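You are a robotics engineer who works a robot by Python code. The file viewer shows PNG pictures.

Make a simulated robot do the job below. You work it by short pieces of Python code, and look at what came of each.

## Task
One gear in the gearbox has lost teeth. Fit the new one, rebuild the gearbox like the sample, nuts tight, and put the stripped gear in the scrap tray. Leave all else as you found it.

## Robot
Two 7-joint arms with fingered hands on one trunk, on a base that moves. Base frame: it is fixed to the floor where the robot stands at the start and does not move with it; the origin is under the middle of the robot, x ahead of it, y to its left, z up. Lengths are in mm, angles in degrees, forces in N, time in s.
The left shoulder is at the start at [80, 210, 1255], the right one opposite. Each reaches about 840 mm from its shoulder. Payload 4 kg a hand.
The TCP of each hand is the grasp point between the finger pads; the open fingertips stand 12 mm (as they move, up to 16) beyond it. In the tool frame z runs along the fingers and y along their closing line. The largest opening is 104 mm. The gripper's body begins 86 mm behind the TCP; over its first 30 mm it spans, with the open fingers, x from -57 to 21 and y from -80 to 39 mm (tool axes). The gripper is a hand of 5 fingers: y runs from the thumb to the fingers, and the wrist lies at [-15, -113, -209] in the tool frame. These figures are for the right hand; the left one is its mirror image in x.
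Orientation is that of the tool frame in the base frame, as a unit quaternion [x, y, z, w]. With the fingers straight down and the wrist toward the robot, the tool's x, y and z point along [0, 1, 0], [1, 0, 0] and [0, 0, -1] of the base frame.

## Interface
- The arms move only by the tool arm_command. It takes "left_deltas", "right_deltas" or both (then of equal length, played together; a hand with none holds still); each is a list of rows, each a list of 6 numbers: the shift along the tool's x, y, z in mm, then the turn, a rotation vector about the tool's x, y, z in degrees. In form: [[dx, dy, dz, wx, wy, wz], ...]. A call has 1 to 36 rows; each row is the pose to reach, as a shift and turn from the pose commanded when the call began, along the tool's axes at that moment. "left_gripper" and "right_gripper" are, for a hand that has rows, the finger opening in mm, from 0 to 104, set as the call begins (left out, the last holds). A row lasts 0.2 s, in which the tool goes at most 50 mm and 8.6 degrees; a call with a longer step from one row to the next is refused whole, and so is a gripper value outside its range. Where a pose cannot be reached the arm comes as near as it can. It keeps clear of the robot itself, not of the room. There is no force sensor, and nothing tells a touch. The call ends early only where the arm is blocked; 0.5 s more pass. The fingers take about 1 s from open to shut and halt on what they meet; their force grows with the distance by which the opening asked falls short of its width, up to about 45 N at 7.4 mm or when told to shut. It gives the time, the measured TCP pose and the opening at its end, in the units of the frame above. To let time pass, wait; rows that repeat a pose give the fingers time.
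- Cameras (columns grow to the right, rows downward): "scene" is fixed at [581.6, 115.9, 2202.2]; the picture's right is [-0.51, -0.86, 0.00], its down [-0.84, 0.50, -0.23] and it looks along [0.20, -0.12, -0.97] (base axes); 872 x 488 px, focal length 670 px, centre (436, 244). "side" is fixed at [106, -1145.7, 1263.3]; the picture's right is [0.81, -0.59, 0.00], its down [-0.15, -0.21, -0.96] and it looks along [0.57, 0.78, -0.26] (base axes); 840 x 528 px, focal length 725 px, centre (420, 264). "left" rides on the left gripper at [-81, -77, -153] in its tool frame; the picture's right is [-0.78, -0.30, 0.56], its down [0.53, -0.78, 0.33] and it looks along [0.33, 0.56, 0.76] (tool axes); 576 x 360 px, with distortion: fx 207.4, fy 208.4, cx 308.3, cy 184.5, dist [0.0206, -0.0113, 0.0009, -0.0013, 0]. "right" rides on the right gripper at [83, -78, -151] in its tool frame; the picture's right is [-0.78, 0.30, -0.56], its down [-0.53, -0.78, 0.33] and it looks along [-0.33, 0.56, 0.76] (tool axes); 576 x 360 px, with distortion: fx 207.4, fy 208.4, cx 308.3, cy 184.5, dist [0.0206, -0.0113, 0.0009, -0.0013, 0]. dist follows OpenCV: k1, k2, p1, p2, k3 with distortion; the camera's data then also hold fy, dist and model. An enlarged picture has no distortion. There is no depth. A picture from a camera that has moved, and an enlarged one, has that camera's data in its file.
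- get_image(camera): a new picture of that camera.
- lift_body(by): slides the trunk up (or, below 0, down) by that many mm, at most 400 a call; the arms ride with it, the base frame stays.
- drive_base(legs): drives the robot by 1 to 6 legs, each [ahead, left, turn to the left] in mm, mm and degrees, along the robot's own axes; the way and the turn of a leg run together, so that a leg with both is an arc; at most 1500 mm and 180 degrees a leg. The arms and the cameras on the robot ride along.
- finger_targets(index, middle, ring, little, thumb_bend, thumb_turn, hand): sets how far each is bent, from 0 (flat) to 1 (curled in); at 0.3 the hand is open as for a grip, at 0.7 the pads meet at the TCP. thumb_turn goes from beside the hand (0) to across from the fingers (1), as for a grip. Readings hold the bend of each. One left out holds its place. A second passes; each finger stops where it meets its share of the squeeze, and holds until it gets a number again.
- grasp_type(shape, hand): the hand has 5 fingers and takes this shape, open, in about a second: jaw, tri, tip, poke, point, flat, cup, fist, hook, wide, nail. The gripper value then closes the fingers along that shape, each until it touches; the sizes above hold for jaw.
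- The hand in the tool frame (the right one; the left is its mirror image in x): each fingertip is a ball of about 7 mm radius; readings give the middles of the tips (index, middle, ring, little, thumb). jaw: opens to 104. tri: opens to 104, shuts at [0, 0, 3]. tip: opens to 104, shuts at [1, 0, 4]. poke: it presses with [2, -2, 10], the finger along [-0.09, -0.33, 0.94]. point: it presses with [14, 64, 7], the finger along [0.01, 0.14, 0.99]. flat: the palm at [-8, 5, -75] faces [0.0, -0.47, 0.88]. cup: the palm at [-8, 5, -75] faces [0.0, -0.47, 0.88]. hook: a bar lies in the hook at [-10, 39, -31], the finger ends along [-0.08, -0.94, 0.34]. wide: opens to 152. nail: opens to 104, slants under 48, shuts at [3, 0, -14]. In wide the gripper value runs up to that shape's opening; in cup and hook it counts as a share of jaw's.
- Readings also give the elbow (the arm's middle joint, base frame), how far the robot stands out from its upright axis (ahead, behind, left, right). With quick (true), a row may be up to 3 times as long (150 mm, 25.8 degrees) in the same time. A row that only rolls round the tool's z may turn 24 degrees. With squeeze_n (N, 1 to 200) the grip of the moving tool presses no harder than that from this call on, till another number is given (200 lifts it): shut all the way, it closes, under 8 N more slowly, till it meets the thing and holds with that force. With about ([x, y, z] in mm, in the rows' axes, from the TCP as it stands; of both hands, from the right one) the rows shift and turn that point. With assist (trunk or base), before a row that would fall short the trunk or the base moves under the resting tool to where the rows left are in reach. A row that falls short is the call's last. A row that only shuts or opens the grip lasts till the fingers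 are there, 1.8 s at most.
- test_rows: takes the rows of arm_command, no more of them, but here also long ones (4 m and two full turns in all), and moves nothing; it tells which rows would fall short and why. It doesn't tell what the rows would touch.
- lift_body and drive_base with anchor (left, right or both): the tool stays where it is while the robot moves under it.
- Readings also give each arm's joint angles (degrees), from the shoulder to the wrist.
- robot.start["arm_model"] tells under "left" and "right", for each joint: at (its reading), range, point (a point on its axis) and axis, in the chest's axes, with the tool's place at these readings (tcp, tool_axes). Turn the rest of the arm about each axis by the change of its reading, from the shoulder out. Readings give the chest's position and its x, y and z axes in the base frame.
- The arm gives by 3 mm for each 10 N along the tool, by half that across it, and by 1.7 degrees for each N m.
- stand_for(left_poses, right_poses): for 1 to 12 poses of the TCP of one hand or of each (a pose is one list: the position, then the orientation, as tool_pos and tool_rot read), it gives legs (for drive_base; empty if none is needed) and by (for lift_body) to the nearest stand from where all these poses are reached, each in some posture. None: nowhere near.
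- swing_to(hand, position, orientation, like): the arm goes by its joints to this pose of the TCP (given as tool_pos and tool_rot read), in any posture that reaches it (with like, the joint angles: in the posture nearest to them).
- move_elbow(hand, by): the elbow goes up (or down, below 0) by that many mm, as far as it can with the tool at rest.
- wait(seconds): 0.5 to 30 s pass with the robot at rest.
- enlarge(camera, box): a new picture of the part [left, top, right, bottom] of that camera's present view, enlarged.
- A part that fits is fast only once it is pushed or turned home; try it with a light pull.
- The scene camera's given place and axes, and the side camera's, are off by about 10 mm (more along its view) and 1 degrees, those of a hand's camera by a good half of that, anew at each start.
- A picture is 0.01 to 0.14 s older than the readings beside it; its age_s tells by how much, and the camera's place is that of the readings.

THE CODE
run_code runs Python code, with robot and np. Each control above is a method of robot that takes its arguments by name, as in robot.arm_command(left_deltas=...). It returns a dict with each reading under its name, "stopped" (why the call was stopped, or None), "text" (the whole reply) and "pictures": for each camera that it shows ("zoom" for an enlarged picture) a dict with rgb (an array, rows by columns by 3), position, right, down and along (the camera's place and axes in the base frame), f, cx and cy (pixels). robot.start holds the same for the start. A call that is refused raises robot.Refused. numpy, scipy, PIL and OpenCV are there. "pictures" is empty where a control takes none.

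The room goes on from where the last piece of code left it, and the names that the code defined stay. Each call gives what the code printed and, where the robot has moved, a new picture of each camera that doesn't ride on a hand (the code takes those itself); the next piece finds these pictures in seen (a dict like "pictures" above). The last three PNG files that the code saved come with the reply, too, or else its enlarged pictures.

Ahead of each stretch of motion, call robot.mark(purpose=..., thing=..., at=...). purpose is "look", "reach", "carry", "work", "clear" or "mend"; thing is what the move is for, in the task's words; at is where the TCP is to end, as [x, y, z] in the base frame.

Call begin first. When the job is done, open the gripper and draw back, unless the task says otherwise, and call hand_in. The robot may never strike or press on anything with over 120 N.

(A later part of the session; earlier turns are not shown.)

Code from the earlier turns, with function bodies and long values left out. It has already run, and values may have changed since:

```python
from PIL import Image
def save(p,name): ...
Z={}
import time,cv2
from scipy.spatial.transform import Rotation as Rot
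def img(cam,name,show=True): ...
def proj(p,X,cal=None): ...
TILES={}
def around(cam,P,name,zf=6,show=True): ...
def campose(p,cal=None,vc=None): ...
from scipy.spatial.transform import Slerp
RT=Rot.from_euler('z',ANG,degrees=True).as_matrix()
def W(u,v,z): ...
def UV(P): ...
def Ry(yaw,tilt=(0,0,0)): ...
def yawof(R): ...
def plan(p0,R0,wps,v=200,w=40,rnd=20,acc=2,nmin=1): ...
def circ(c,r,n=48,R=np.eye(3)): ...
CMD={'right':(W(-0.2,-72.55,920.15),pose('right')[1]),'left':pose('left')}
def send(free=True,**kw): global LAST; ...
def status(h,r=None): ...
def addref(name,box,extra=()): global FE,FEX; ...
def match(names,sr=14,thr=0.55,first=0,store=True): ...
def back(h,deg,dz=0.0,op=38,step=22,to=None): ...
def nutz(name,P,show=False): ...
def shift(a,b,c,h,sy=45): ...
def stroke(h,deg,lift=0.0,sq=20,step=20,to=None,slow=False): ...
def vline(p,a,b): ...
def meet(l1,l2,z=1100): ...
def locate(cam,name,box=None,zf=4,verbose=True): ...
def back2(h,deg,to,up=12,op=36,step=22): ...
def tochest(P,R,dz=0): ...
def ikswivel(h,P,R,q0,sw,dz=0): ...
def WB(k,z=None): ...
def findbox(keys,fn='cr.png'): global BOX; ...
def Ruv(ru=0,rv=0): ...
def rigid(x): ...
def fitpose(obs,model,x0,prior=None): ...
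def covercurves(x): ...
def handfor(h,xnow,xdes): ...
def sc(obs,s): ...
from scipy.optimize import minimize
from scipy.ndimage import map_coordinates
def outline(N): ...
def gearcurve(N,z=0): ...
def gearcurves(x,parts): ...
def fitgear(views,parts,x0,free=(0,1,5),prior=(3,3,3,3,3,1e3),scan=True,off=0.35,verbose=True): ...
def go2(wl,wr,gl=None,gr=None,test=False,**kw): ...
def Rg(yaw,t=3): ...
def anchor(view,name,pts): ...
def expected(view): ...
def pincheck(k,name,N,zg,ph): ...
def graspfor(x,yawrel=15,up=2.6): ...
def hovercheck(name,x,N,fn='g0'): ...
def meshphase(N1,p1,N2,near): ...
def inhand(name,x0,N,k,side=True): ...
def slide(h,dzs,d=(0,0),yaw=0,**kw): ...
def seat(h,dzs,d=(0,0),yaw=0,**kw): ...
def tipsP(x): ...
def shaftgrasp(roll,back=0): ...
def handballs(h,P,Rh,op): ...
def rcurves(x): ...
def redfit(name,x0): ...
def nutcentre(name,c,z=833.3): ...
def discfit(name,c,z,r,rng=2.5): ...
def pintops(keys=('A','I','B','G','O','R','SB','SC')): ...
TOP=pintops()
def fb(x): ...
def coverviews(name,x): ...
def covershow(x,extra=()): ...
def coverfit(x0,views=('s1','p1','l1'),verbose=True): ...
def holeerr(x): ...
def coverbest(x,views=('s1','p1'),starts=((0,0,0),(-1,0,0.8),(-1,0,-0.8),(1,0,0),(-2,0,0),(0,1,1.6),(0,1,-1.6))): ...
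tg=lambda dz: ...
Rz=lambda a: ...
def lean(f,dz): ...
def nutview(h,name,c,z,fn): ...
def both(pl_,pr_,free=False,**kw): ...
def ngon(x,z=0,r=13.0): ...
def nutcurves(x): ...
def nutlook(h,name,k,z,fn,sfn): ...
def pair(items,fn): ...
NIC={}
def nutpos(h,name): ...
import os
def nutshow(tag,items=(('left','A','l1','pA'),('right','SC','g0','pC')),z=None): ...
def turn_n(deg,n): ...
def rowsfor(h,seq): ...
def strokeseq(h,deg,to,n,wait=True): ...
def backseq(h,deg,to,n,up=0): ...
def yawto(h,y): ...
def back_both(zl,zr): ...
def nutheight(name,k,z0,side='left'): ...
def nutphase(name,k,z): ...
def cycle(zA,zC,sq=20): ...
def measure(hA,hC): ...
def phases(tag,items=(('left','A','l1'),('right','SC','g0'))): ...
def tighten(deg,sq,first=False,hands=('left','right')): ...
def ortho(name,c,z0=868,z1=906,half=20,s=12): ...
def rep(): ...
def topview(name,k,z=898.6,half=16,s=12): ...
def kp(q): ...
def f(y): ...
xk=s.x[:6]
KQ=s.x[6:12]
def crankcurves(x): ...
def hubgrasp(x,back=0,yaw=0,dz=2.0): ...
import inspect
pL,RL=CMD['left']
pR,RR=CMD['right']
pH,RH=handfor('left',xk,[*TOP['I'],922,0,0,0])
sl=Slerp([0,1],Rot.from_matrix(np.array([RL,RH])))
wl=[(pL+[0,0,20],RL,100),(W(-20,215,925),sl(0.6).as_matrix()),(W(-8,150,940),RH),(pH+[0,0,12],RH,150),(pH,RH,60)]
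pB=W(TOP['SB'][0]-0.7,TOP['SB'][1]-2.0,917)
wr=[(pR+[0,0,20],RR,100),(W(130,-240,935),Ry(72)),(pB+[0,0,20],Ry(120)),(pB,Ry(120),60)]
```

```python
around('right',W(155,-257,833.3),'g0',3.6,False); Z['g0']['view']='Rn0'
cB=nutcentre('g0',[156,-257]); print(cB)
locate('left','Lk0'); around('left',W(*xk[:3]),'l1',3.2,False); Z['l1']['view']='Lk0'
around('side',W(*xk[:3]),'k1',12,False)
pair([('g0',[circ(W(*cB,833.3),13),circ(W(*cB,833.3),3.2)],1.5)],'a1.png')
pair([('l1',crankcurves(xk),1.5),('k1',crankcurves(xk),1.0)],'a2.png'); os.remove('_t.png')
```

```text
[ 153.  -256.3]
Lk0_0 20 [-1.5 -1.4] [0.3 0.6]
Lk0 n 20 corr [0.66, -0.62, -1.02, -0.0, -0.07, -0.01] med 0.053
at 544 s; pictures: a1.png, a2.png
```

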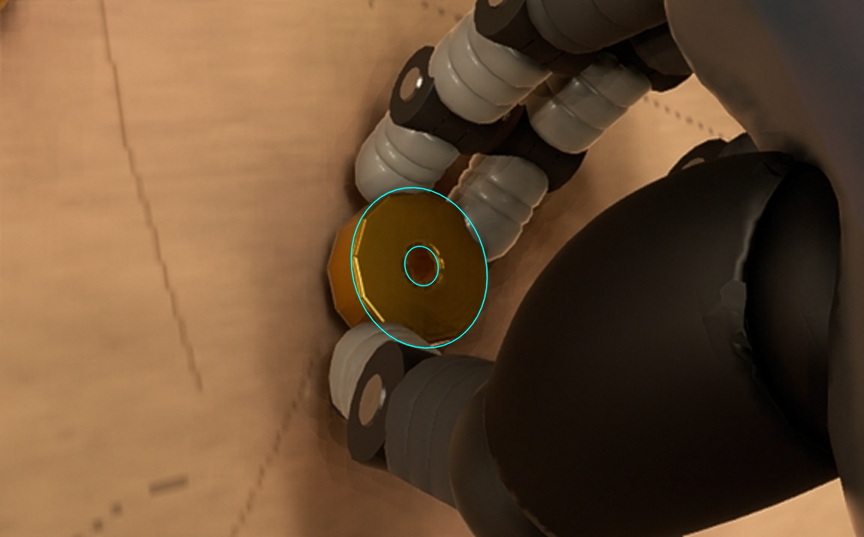

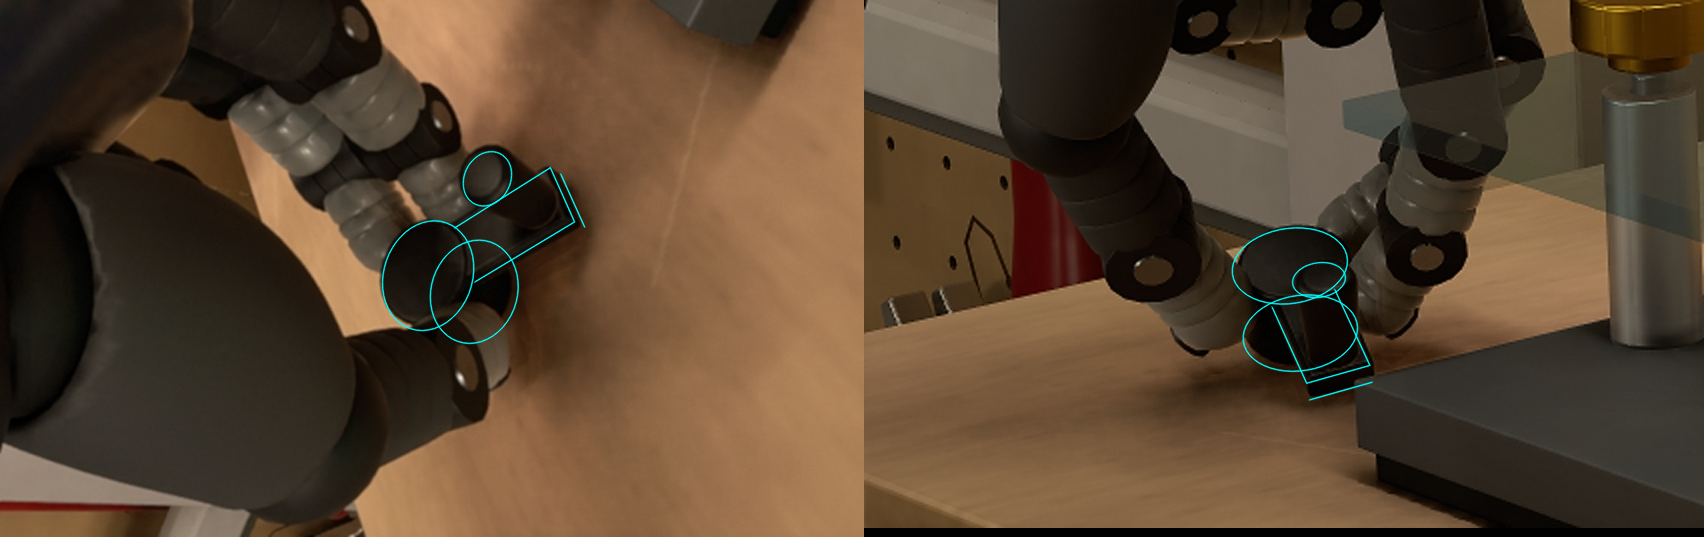

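```python
oc,Rc=campose(Z[TILES['Rn0'][0]]); NIC['right']=Rc.T@(W(*cB,833.3)-oc); print(NIC)
xk=xk+[0.3,-0.3,-0.2,0,0,0]
oc,Rc=campose(Z[TILES['Lk0'][0]]); o,R=rigid(xk); CIC=(Rc.T@(o-oc),Rc.T@R)
def xof(o,R):
    Rb=RT.T@R; n=Rb[:,2]; ax=np.cross([0,0,1],n); s=np.linalg.norm(ax); rv=ax/s*np.arcsin(s) if s>1e-9 else np.zeros(3)
    ph=Rot.from_matrix(Rot.from_rotvec(rv).as_matrix().T@Rb).as_rotvec()[2]
    return np.r_[UV(o),np.degrees(rv[:2]),np.degrees(ph)]
def crankpos(name):
    locate('left',name,verbose=False); oc,Rc=campose(Z[TILES[name][0]]); return xof(oc+Rc@CIC[0],Rc@CIC[1])
print(xof(*rigid(xk)),xk)
pH,RH=handfor('left',xk,[*TOP['I'],922,0,0,0])
# nut offset from the command, turned with the hand
off=RR.T@(W(*cB,833.3)-pR); print('nut in cmd frame',off)
pB=W(TOP['SB'][0]-0.5,TOP['SB'][1]-1.5,917)
wl=[(pL+[0,0,20],RL,100),(W(-20,215,925),sl(0.6).as_matrix()),(W(-8,150,940),RH),(pH+[0,0,12],RH,150),(pH,RH,60)]
wr=[(pR+[0,0,20],RR,100),(W(130,-240,935),Ry(72)),(pB+[0,0,20],Ry(120)),(pB,Ry(120),60)]
robot.mark(purpose='carry',thing='crank (left hand) and third nut (right hand)',at=[float(v) for v in pH])
go2(wl,wr)
x1=crankpos('Lk1'); print('crank if fixed',x1,x1[:2]-TOP['I'])
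around('left',W(*x1[:3]),'l1',3.2,False); Z['l1']['view']='Lk1'
around('side',W(*TOP['I'],908),'k1',12,False); around('scene',W(*TOP['I'],915),'k2',10,False)
sh=[circ(W(*TOP['I'],901),3),circ(W(*TOP['I'],885.3),3)]
pair([('l1',crankcurves(x1)+sh,1.5),('k1',crankcurves(x1)+sh,1.0)],'a2.png')
nutshow('n1',items=(('right','SB','g0','pC'),))
```

```text
{'right': array([ -5.3,  34.8, 182.5]), 'left': array([ -2.6,  32.5, 182.2])}
[-21.3 223.4 837.5  18.9 -17.9 -20.3] [-21.3 223.4 837.5  18.9 -17.9 -20.3]
nut in cmd frame [ 1.5 -0.1 -1.1]
left t 546.6 cmd [ -2.3 103.4 922.6] 0.0 err [-0.8  1.1 -1.3] [ 0.1 -0.   0.1] w 14.1 stopped None
   tips [-9.4, 11.8, 4.2] [8.5, 14.2, 3.8] [0.2, -16.7, 2.9] q [54.6, 27.4, -94.5, 102.0, 1.0, -72.3, 47.3] elbow [-319.8  332.7 1069.8] chestz 1334.2
right t 546.6 cmd [ -36.5 -109.7  917. ] 119.9 err [ 0.4  0.6 -0.1] [-0.2 -0.  -0.1] w 19.3 stopped None
   tips [9.0, 15.3, 3.7] [-9.0, 15.4, 2.9] [0.5, -19.2, 3.3] q [2.3, 28.0, -6.6, 71.1, 38.7, -112.6, -106.0] elbow [-264.2 -219.4 1060.6] chestz 1334.2
Lk1_0 112 [ 1.1 -0.4] [0.7 0.4]
crank if fixed [ -2.  103.8 921.3   0.1  -0.1  -0. ] [-0.5  0.5]
Rn1_0 20 [-0.9  1. ] [0.1 0.2]
SB if still fixed in the hand [ -37.6 -108.8  917.2] [-1.5 -0.4]
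at 547 s; pictures: scene, side, a2.png, nSB.png
```

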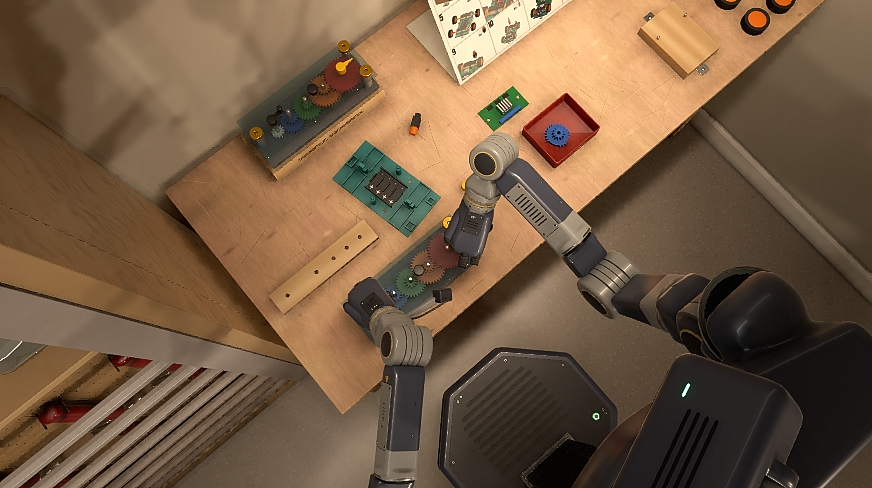

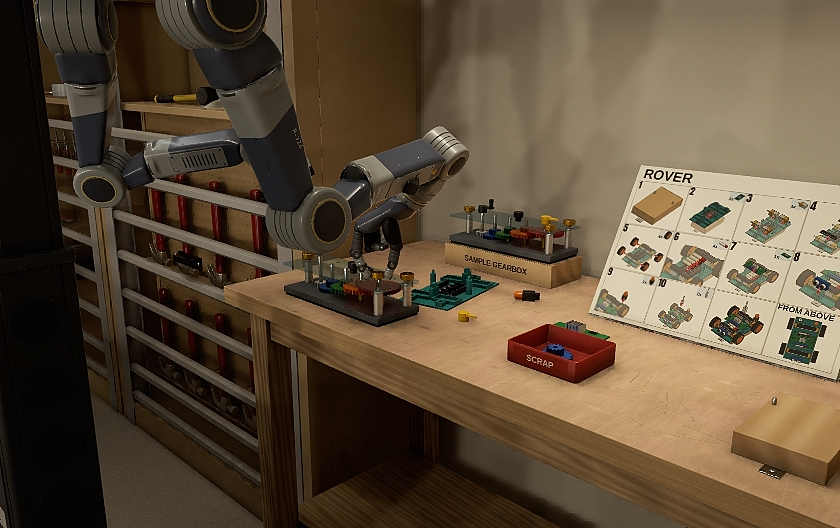

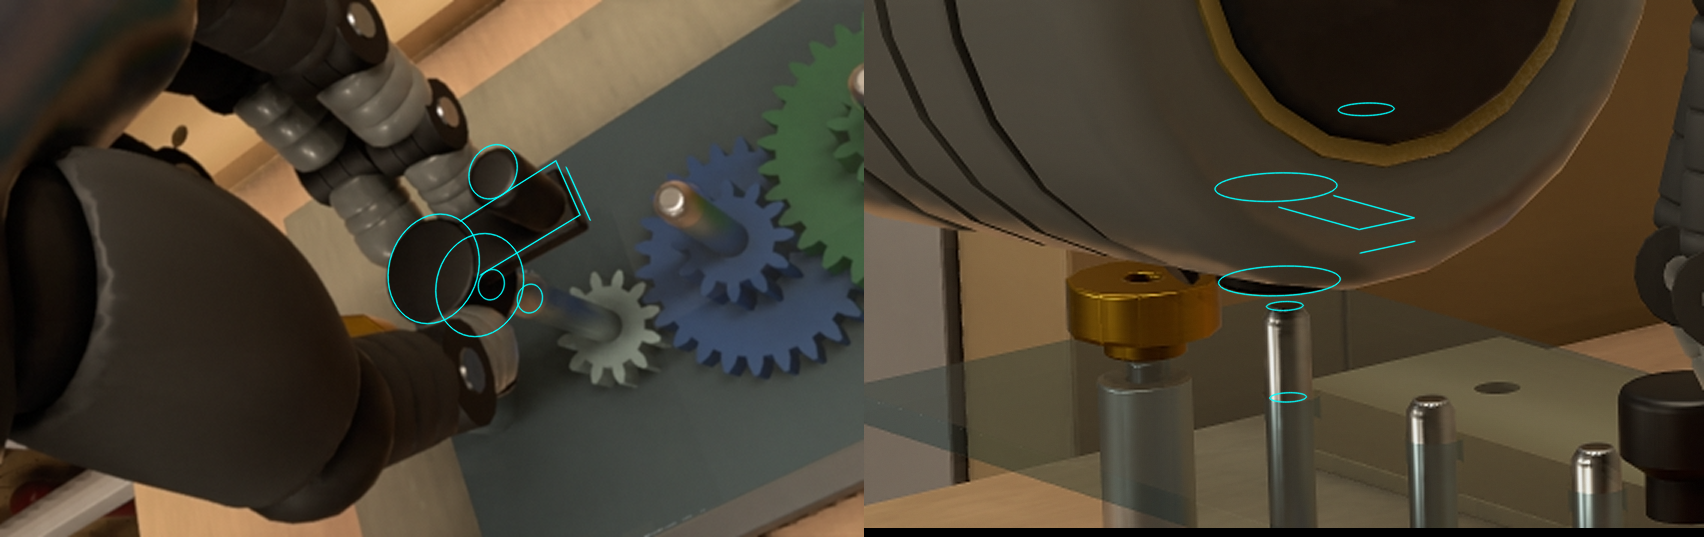

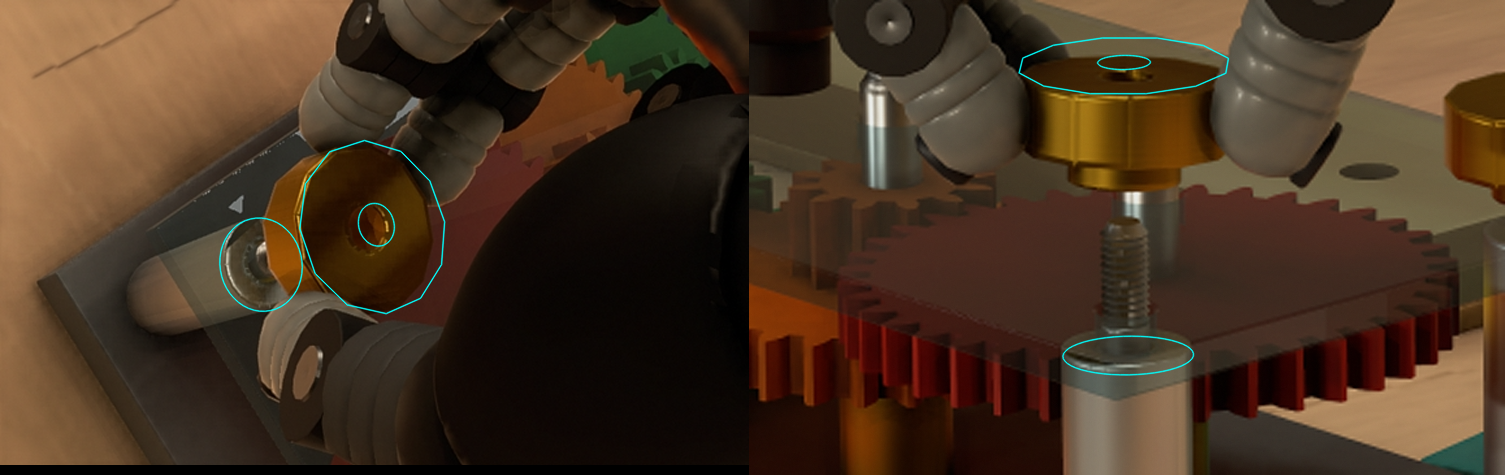

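```python
img('right','r0'); 
around('right',W(*TOP['I'],910),'r1',6,False); Z['r1']['view']='Rn1'
around('left',W(*x1[:3])+[0,0,-8],'l2',5,False); Z['l2']['view']='Lk1'
def bright(n,g=2.0):
    p=dict(Z[n]); p['rgb']=(255*(p['rgb']/255.)**(1/g)).astype(np.uint8); Z[n+'b']=p; return n+'b'
pair([(bright('l2'),[],1.6),('r1',crankcurves(x1)+sh,1.2)],'a2.png')
for z in (914.5,915.5,916.5): print(z,nutcentre('g0',TOP['SB'],z)-TOP['SB'])
print(nutheight('pC','SB',916.5))
```

```text
914.5 [-0.1  0. ]
915.5 [-0.6 -0.8]
916.5 [-0.8 -1.4]
917.4
at 547 s; pictures: r0.png, _t.png, a2.png
```

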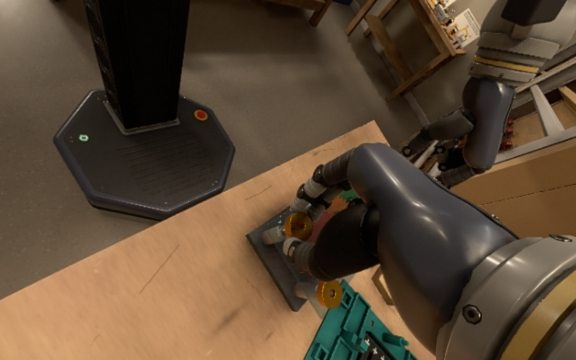

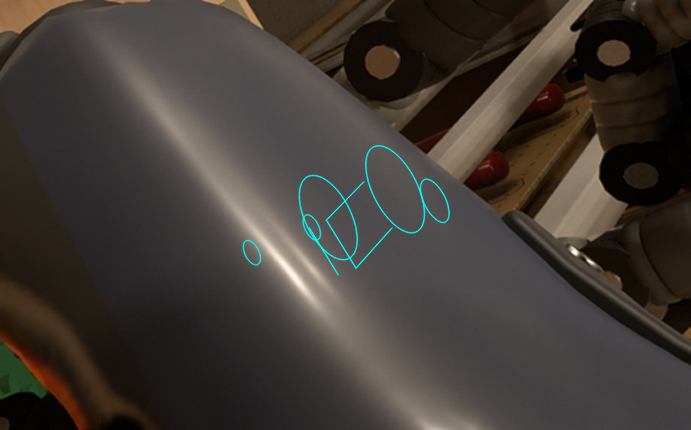

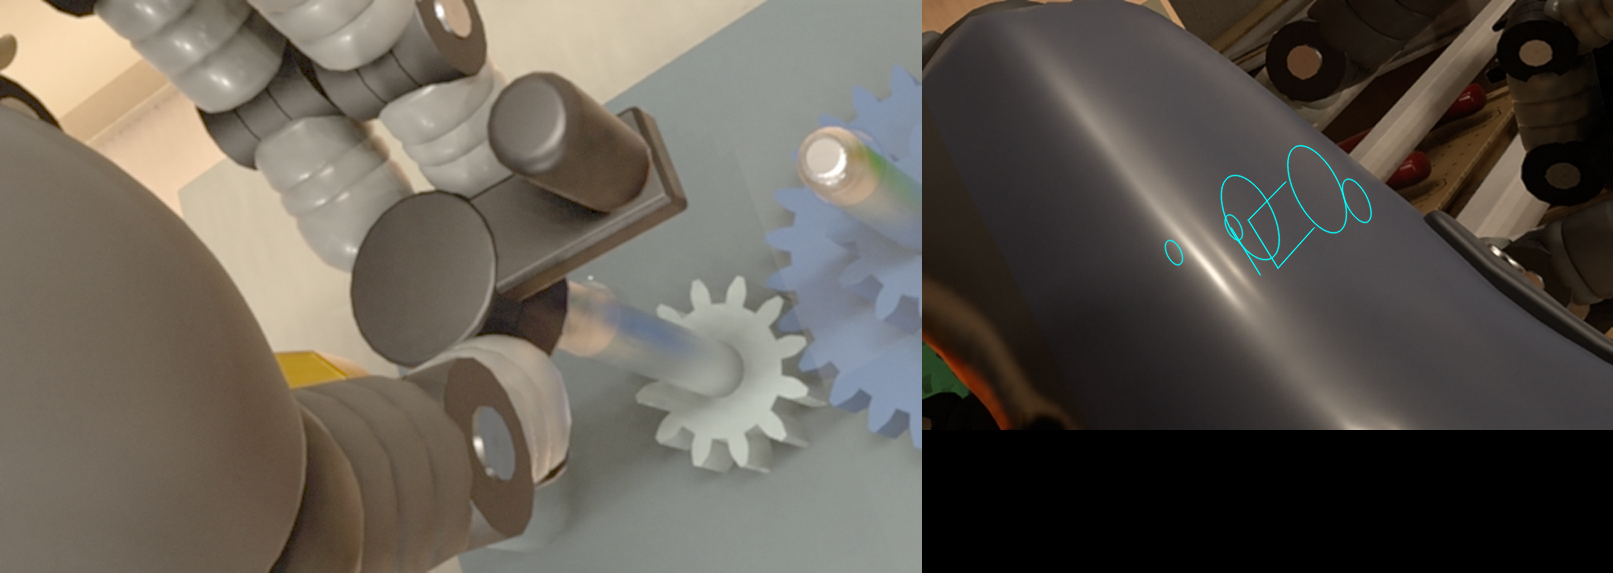

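```python
def crankfit(name,x0,fixz=True):
    p=Z[name]; f=np.log(cv2.GaussianBlur(p['rgb'].astype(np.float32),(0,0),1.0).mean(2)+4)
    gx=cv2.Sobel(f,cv2.CV_32F,1,0,ksize=3)/8; gy=cv2.Sobel(f,cv2.CV_32F,0,1,ksize=3)/8
    L,Hh,E,w,zt,zb=KQ
    def cur(x):
        o,R=rigid(np.array(x,float)); T=lambda P:o+np.array(P,float)@R.T; t=np.linspace(0,1,14)[:,None]
        seg=lambda a,b:T(np.array(a)*(1-t)+np.array(b)*t)
        an=np.radians(np.linspace(0,360,48)); ring=lambda c,r,a:T(np.c_[c[0]+r*np.cos(a),c[1]+r*np.sin(a),c[2]+0*a])
        return [ring((0,0,-0.3),10,an),ring((0,0,-15.7),10,np.radians(np.linspace(-135,-100,12))),ring((0,-L,Hh-0.5),4.7,np.radians(np.linspace(-20,160,20))),seg([-w,-14,zb],[-w,-E,zb]),seg([w,-E,zb],[-w,-E,zb]),seg([w,-10,zt],[w,-16,zt])]
    def sc(d):
        x=x0+np.array([d[0],d[1],0,d[2],d[3],d[4]]); t=0
        for C in cur(x):
            uv=proj(p,C); tg=np.gradient(uv,axis=0); tg/=np.linalg.norm(tg,axis=1)[:,None]
            a=map_coordinates(gx,[uv[:,1]-.5,uv[:,0]-.5],order=1); b=map_coordinates(gy,[uv[:,1]-.5,uv[:,0]-.5],order=1)
            t+=np.tanh(np.abs(a*tg[:,1]-b*tg[:,0])/0.15).sum()
        return -t+0.02*(d[2]**2+d[3]**2)
    best=None
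    rs=np.random.RandomState(0)
    for i in range(25):
        d0=rs.randn(5)*[0.7,0.7,2,2,3]; s=minimize(sc,d0,method='Nelder-Mead',options=dict(initial_simplex=d0+np.vstack([np.zeros(5),np.diag([.5,.5,1.5,1.5,2])]),xatol=0.02,fatol=0.02))
        if best is None or s.fun<best.fun: best=s
    d=best.x; return x0+np.array([d[0],d[1],0,d[2],d[3],d[4]]),best.fun
x2,s=crankfit('l2',x1); print(x2,s,x2[:2]-TOP['I'])
o,R=rigid(x2); print('bottom',UV(o-16*R[:,2])[:2]-TOP['I'])
sh=[circ(W(*TOP['I'],z),3.5) for z in (901,885.3,860,843)]+[circ(W(*TOP['B'],892),2.4)]
pair([('l2b',crankcurves(x2)+sh,1.6),(bright('k1',1.5),crankcurves(x2)+sh,1.0)],'a2.png'); os.remove('_t.png')
```

```text
[ -2.  104.6 921.3   1.    0.3  -1.7] -88.92668048577048 [-0.6  1.3]
bottom [-0.6  1.6]
at 547 s; pictures: a2.png
```

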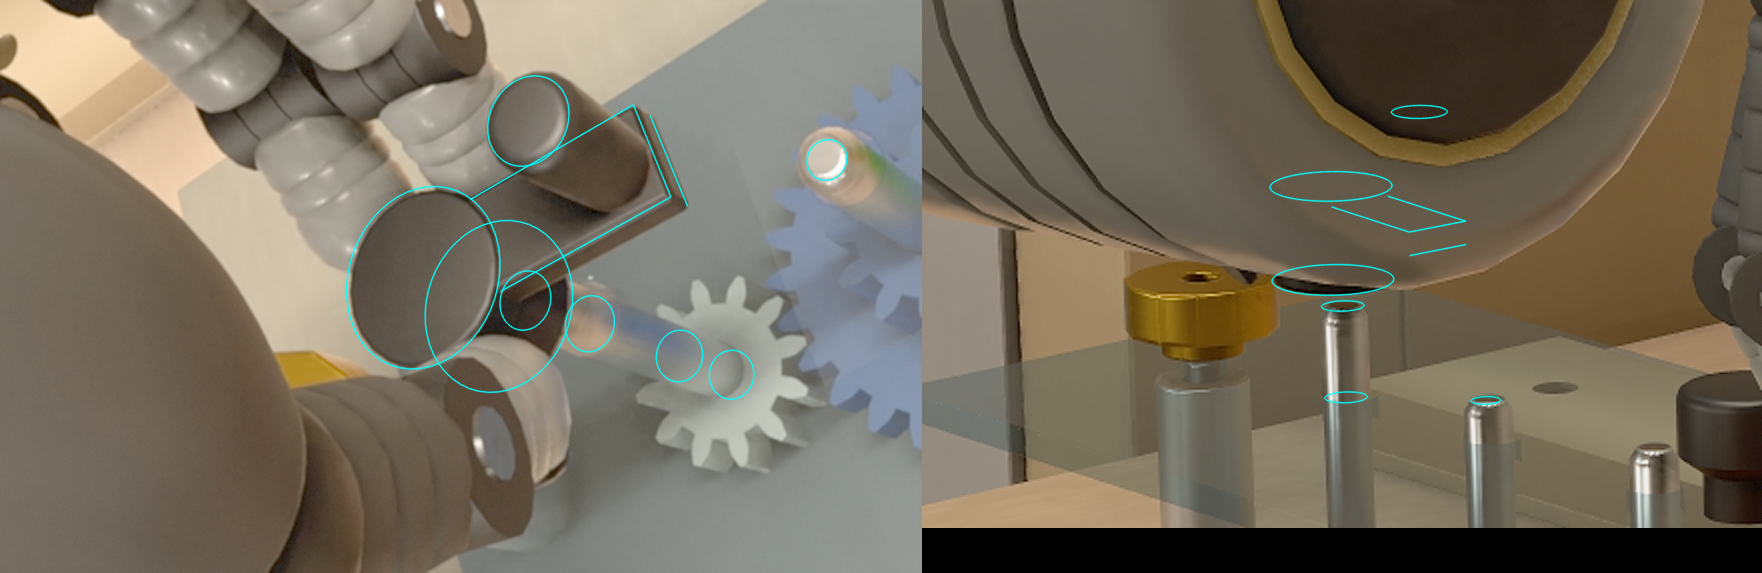

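```python
def seatrows(h,dzs,d=(0,0),yaw=0):
    p0,R0=CMD[h]; ax=R0.T@np.array([0,0,1.])
    return [np.r_[R0.T@(RT@np.array([d[0],d[1],z])),ax*yaw].round(3).tolist() for z in dzs]
robot.mark(purpose='carry',thing='crank onto the input shaft, third nut onto its stud',at=[float(v) for v in CMD['left'][0]+[0,0,-14]])
r=send(free=False,left_deltas=seatrows('left',[-1,-2.5,-4.5,-6.5,-8],(0.8,-1.7)),right_deltas=seatrows('right',[-1,-2.5,-5,-7.5,-9],(0.7,1.0)))
status('left'); status('right')
def crankshow(tag):
    x=crankpos('Lk'+tag); 
    around('left',W(*x[:3])+[0,0,-8],'l2',5,False); Z['l2']['view']='Lk'+tag
    xf,s=crankfit('l2',x); print('fixed',x,'fit',xf,round(s,1),xf[:2]-TOP['I'])
    around('side',W(*TOP['I'],903),'k1',12,False)
    pair([(bright('l2'),crankcurves(xf)+sh,1.4),(bright('k1',1.5),crankcurves(xf)+sh[:2],1.0)],'a2.png'); os.remove('_t.png'); return xf
oc,Rc=campose(Z[TILES['Lk1'][0]]); o,R=rigid(x2); CIC=(Rc.T@(o-oc),Rc.T@R)
oc,Rc=campose(Z[TILES['Rn1'][0]]); NIC['right']=Rc.T@(W(*(TOP['SB']+[-0.65,-0.9]),915.7)-oc)
x3=crankshow('2')
nutshow('n2',items=(('right','SB','g0','pC'),)); print(nutheight('pC','SB',908))
```

```text
left t 548.1 cmd [ -1.5 101.7 914.6] 0.0 err [0.3 1.  0. ] [ 0. -0.  0.] w 10.7 stopped None
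   tips [-7.6, 12.1, 3.8] [8.5, 14.0, 4.0] [-0.6, -15.2, 3.6] q [54.7, 27.0, -94.9, 100.8, 0.4, -71.1, 47.4] elbow [-322.4  333.  1068.1] chestz 1334.2
right t 548.1 cmd [ -35.8 -108.7  908. ] 119.9 err [-0.3  0.6 -0.6] [-0.1 -0.  -0.1] w 19.3 stopped None
   tips [9.0, 15.3, 3.7] [-9.0, 15.4, 2.9] [0.5, -19.2, 3.3] q [2.3, 27.7, -6.8, 69.8, 38.4, -111.2, -106.9] elbow [-263.1 -221.  1057.5] chestz 1334.2
Lk2_0 111 [0.4 2.4] [0.5 0.7]
fixed [ -0.9 103.8 914.5   1.    0.3  -1.7] fit [ -0.8 104.1 914.5   2.8   1.   -0.5] -86.8 [0.7 0.8]
Rn2_0 20 [-1.9  1.5] [0.3 0.2]
SB if still fixed in the hand [ -36.5 -108.2  906.3] [-0.4  0.2]
908.3
at 548 s; pictures: scene, side, a2.png, nSB.png
```

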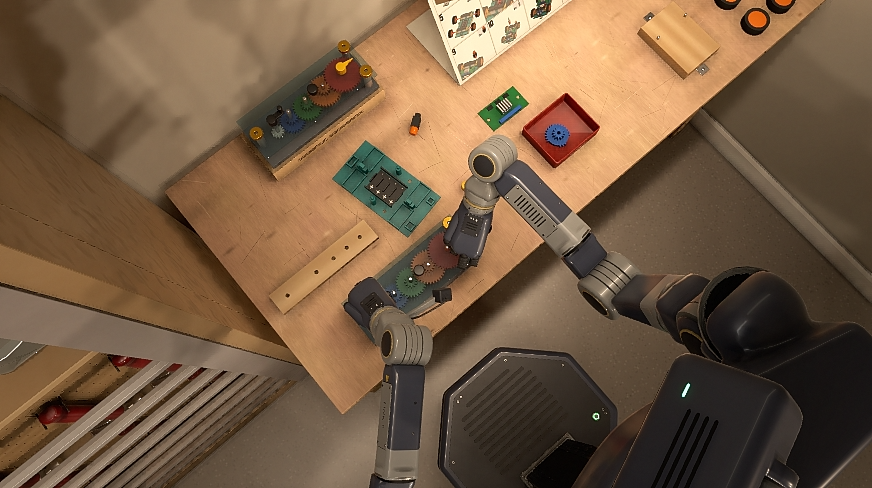

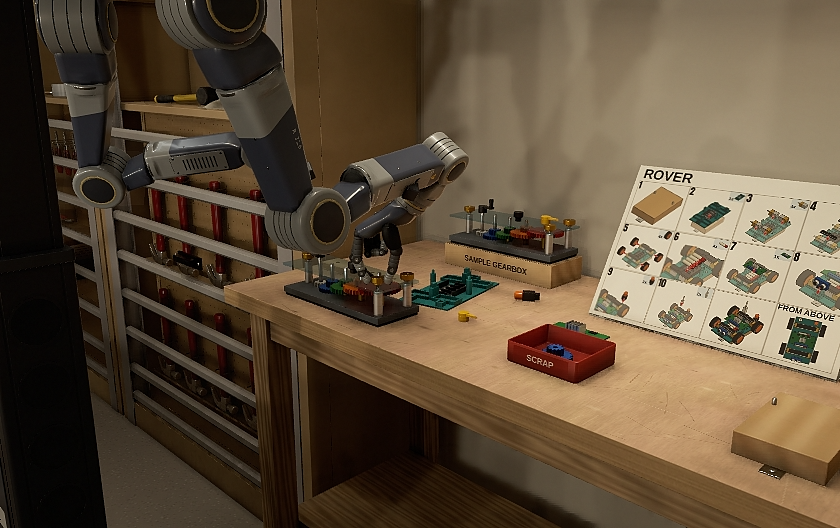

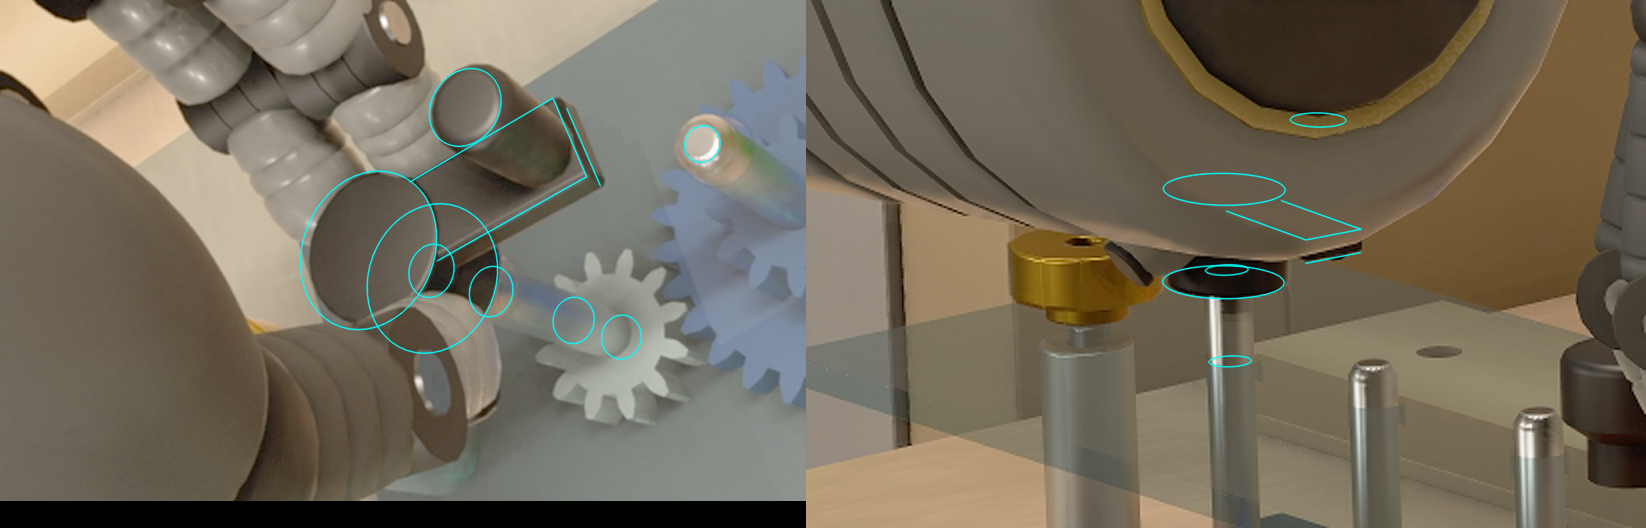

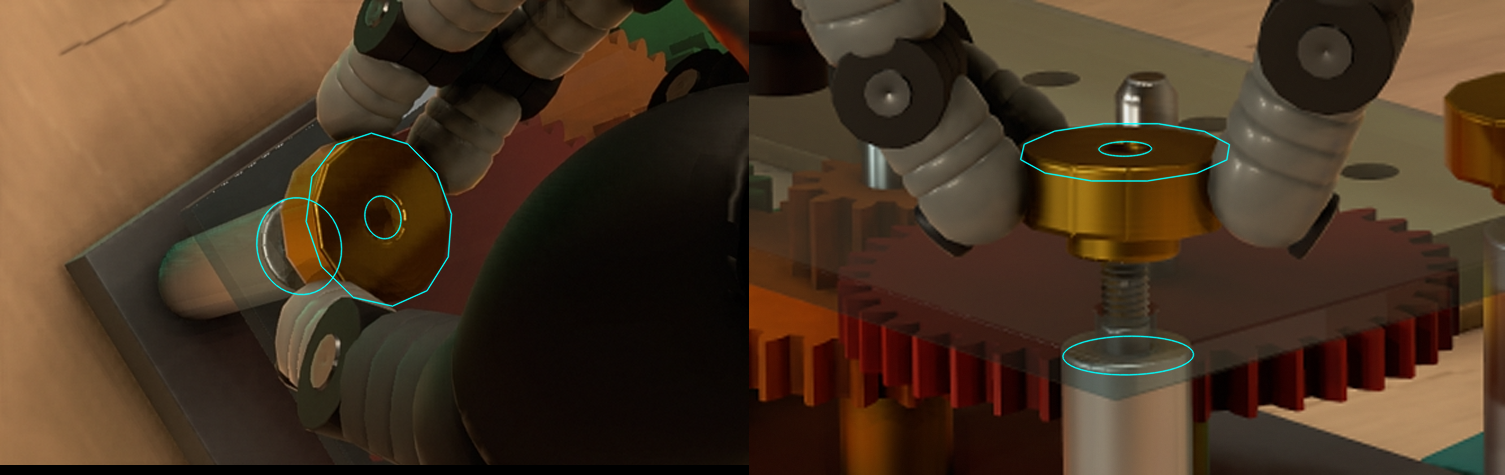

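```python
robot.mark(purpose='work',thing='push the crank home on the input shaft',at=[float(v) for v in CMD['left'][0]+[0,0,-10]])
r=send(free=False,left_deltas=seatrows('left',[-1.5,-4,-6.5,-8.5,-10],(-0.3,-0.3)),right_deltas=seatrows('right',[-1,-2,-3,-4,-4.3],(0.2,0)),left_gripper=10,squeeze_n=20)
status('left'); status('right')
x3=crankshow('3')
nutshow('n3',items=(('right','SB','g0','pC'),)); print(nutheight('pC','SB',903.8))
```

```text
left t 549.6 cmd [ -1.8 101.4 904.6] 0.0 err [-1.8  0.2  1.2] [-0.1  0.   0. ] w 10.6 stopped None
   tips [-7.6, 12.1, 3.8] [8.6, 13.1, 4.4] [-1.2, -15.6, 4.3] q [55.1, 26.9, -96.3, 99.5, -0.2, -69.6, 48.5] elbow [-322.8  332.1 1068.2] chestz 1333.9
right t 549.6 cmd [ -35.6 -108.7  903.7] 119.9 err [-1.8  0.5 -0.7] [-0.1 -0.  -0.1] w 19.3 stopped None
   tips [9.2, 16.4, 3.7] [-9.0, 15.4, 2.9] [0.5, -19.2, 3.3] q [2.3, 27.7, -6.9, 69.0, 38.3, -110.6, -107.4] elbow [-263.2 -218.1 1062.8] chestz 1333.9
Lk3_0 126 [0.7 2.9] [0.5 1. ]
fixed [ -1.7 102.2 905.2   1.    0.2  -1.7] fit [ -0.5 103.6 905.2   0.1   0.5  -3.1] -88.7 [1.  0.3]
Rn3_0 20 [-1.3  1.4] [0.1 0.3]
SB if still fixed in the hand [ -36.  -108.4  902.4] [ 0.1 -0. ]
903.65
at 550 s; pictures: scene, side, a2.png, nSB.png
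```

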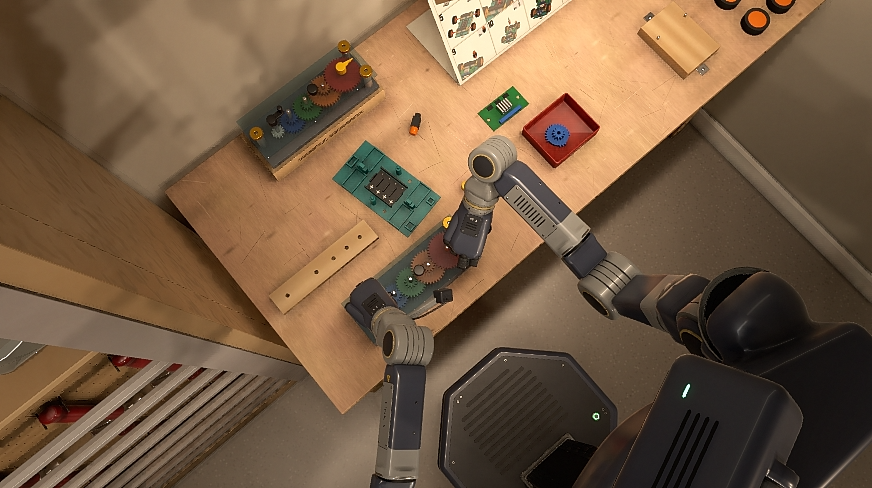

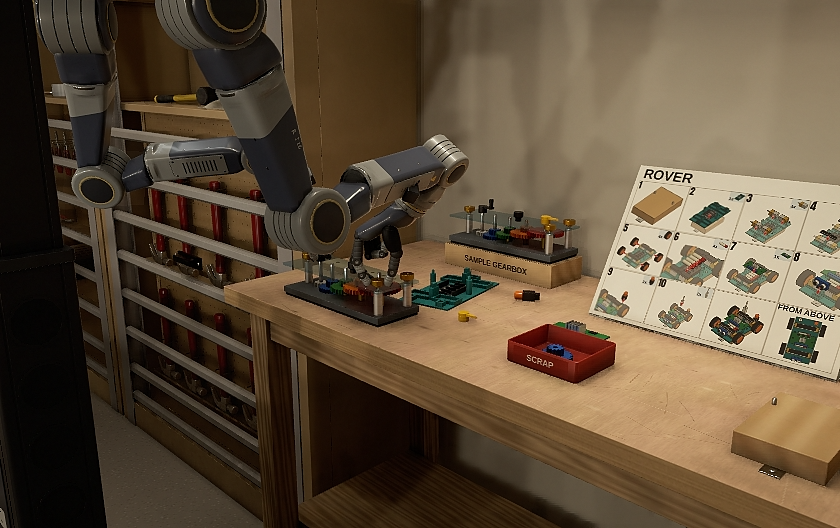

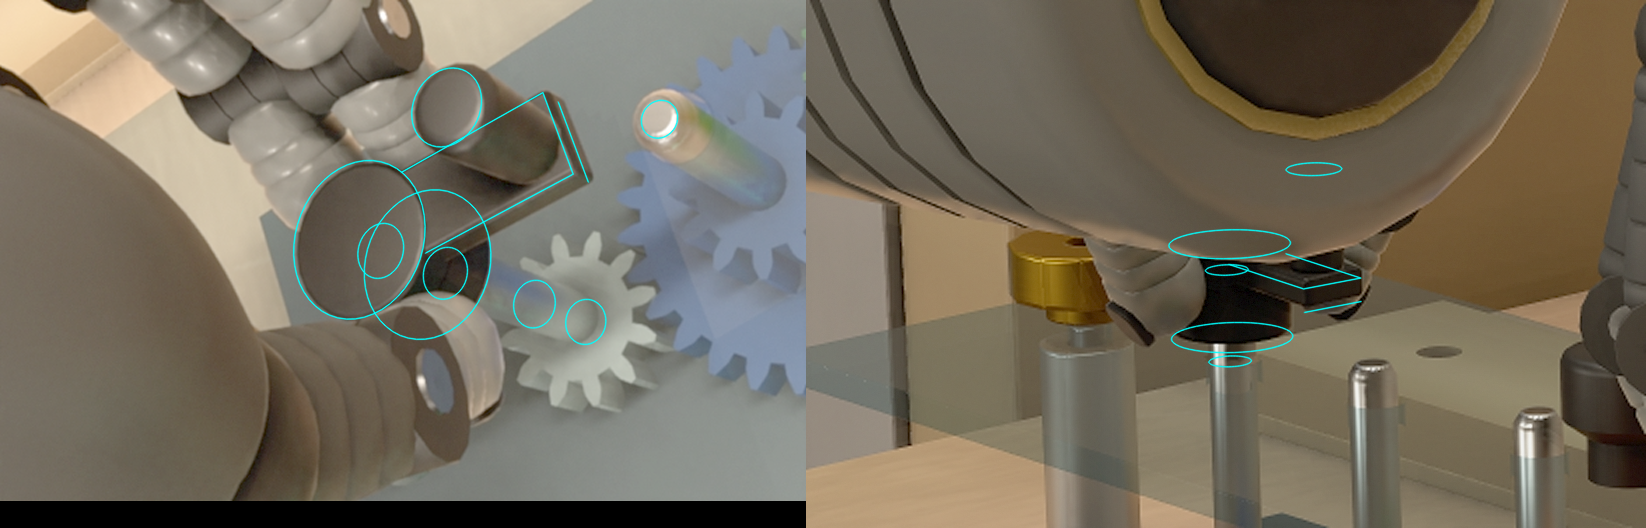

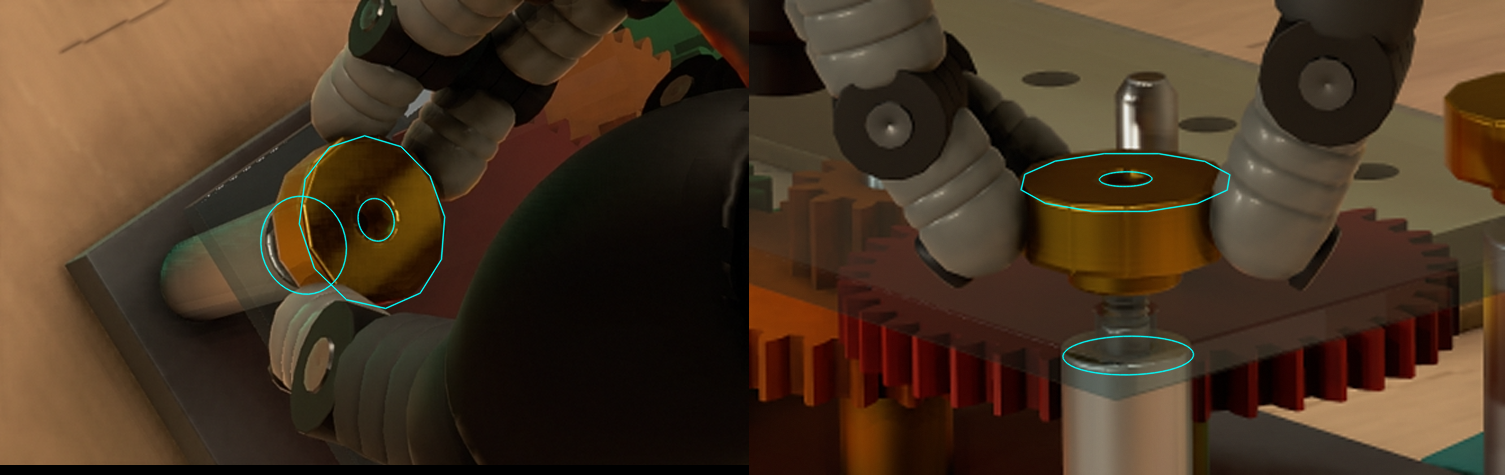

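```python
def sideplane(name,c,hw=40,z0=880,z1=930,s=10):
    p=Z[name]; o,_=campose(p); C=W(*c,0); d=(C-o); d[2]=0; d/=np.linalg.norm(d); rt=np.array([d[1],-d[0],0])
    X,Y=np.meshgrid(np.arange(-hw,hw,1/s),np.arange(z1,z0,-1/s)); P=C+X.ravel()[:,None]*rt+Y.ravel()[:,None]*np.array([0,0,1.]); uv=proj(p,P)
    im=cv2.remap(np.ascontiguousarray(p['rgb']).astype(np.uint8),(uv[:,0]-.5).reshape(X.shape).astype(np.float32),(uv[:,1]-.5).reshape(X.shape).astype(np.float32),cv2.INTER_CUBIC)
    im=(255*(im/255.)**(1/1.6)).astype(np.uint8)
    for z in range(int(z0),int(z1),2): cv2.line(im,(0,int((z1-z)*s)),(14 if z%10 else 30,int((z1-z)*s)),(0,255,255),1); cv2.line(im,(im.shape[1]-14,int((z1-z)*s)),(im.shape[1],int((z1-z)*s)),(0,255,255),1)
    return im
Image.fromarray(np.hstack([sideplane('d1',TOP['I'],z0=870,z1=920),sideplane('k1',TOP['I'],z0=870,z1=920)])).save('a1.png')
```

```text
at 550 s; pictures: a1.png
```

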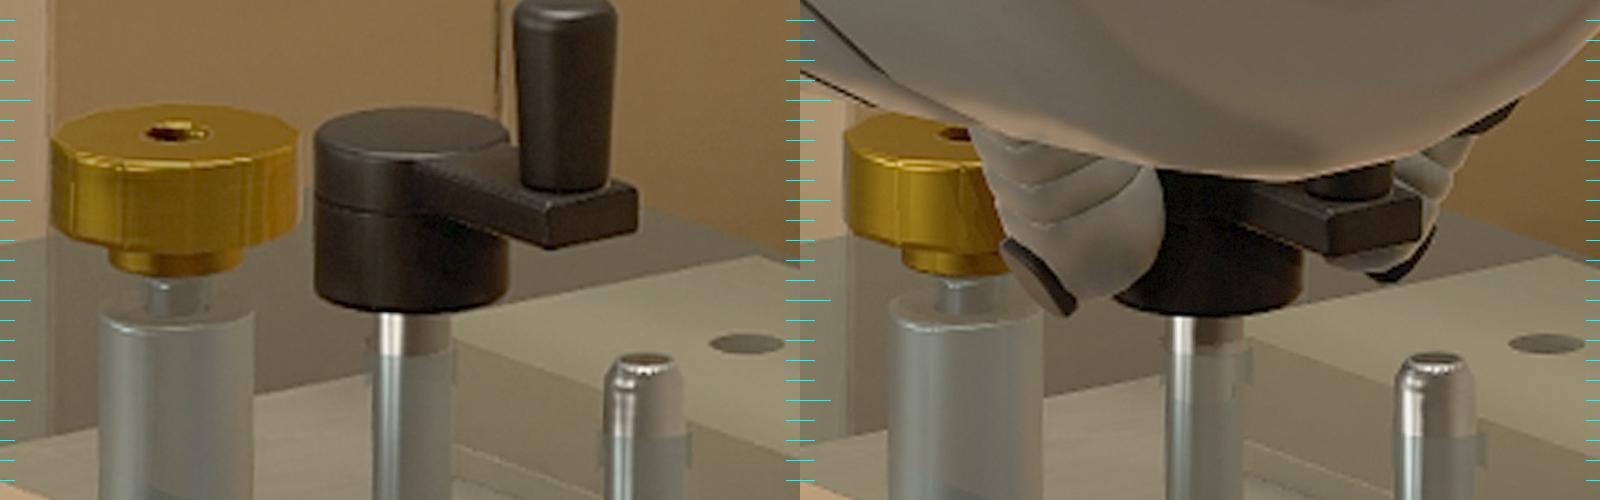

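```python
around('side',W(*TOP['I'],850),'p0',14,False)
robot.mark(purpose='work',thing='light pull to try the crank',at=[float(v) for v in CMD['left'][0]+[0,0,5]])
r=send(free=False,left_deltas=seatrows('left',[2.5,5.5],(0.5,0.3))); status('left')
around('side',W(*TOP['I'],850),'p1',14,False); around('side',W(*TOP['I'],903),'k1',12,False)
Image.fromarray(np.vstack([np.hstack([sideplane('p0',TOP['I'],z0=830,z1=865),sideplane('p1',TOP['I'],z0=830,z1=865)]),np.hstack([sideplane('d1',TOP['I'],z0=875,z1=910),sideplane('k1',TOP['I'],z0=875,z1=910)])])).save('a1.png')
```

```text
left t 550.5 cmd [ -1.3 101.7 910.1] 0.0 err [-0.8  0.5  1. ] [ 0. -0.  0.] w 10.7 stopped None
   tips [-7.6, 12.1, 3.8] [8.9, 14.3, 4.1] [-2.2, -15.4, 3.4] q [54.9, 27.1, -95.8, 100.2, 0.2, -70.4, 48.2] elbow [-322.   333.9 1069.2] chestz 1333.8
at 551 s; pictures: scene, side, a1.png
```

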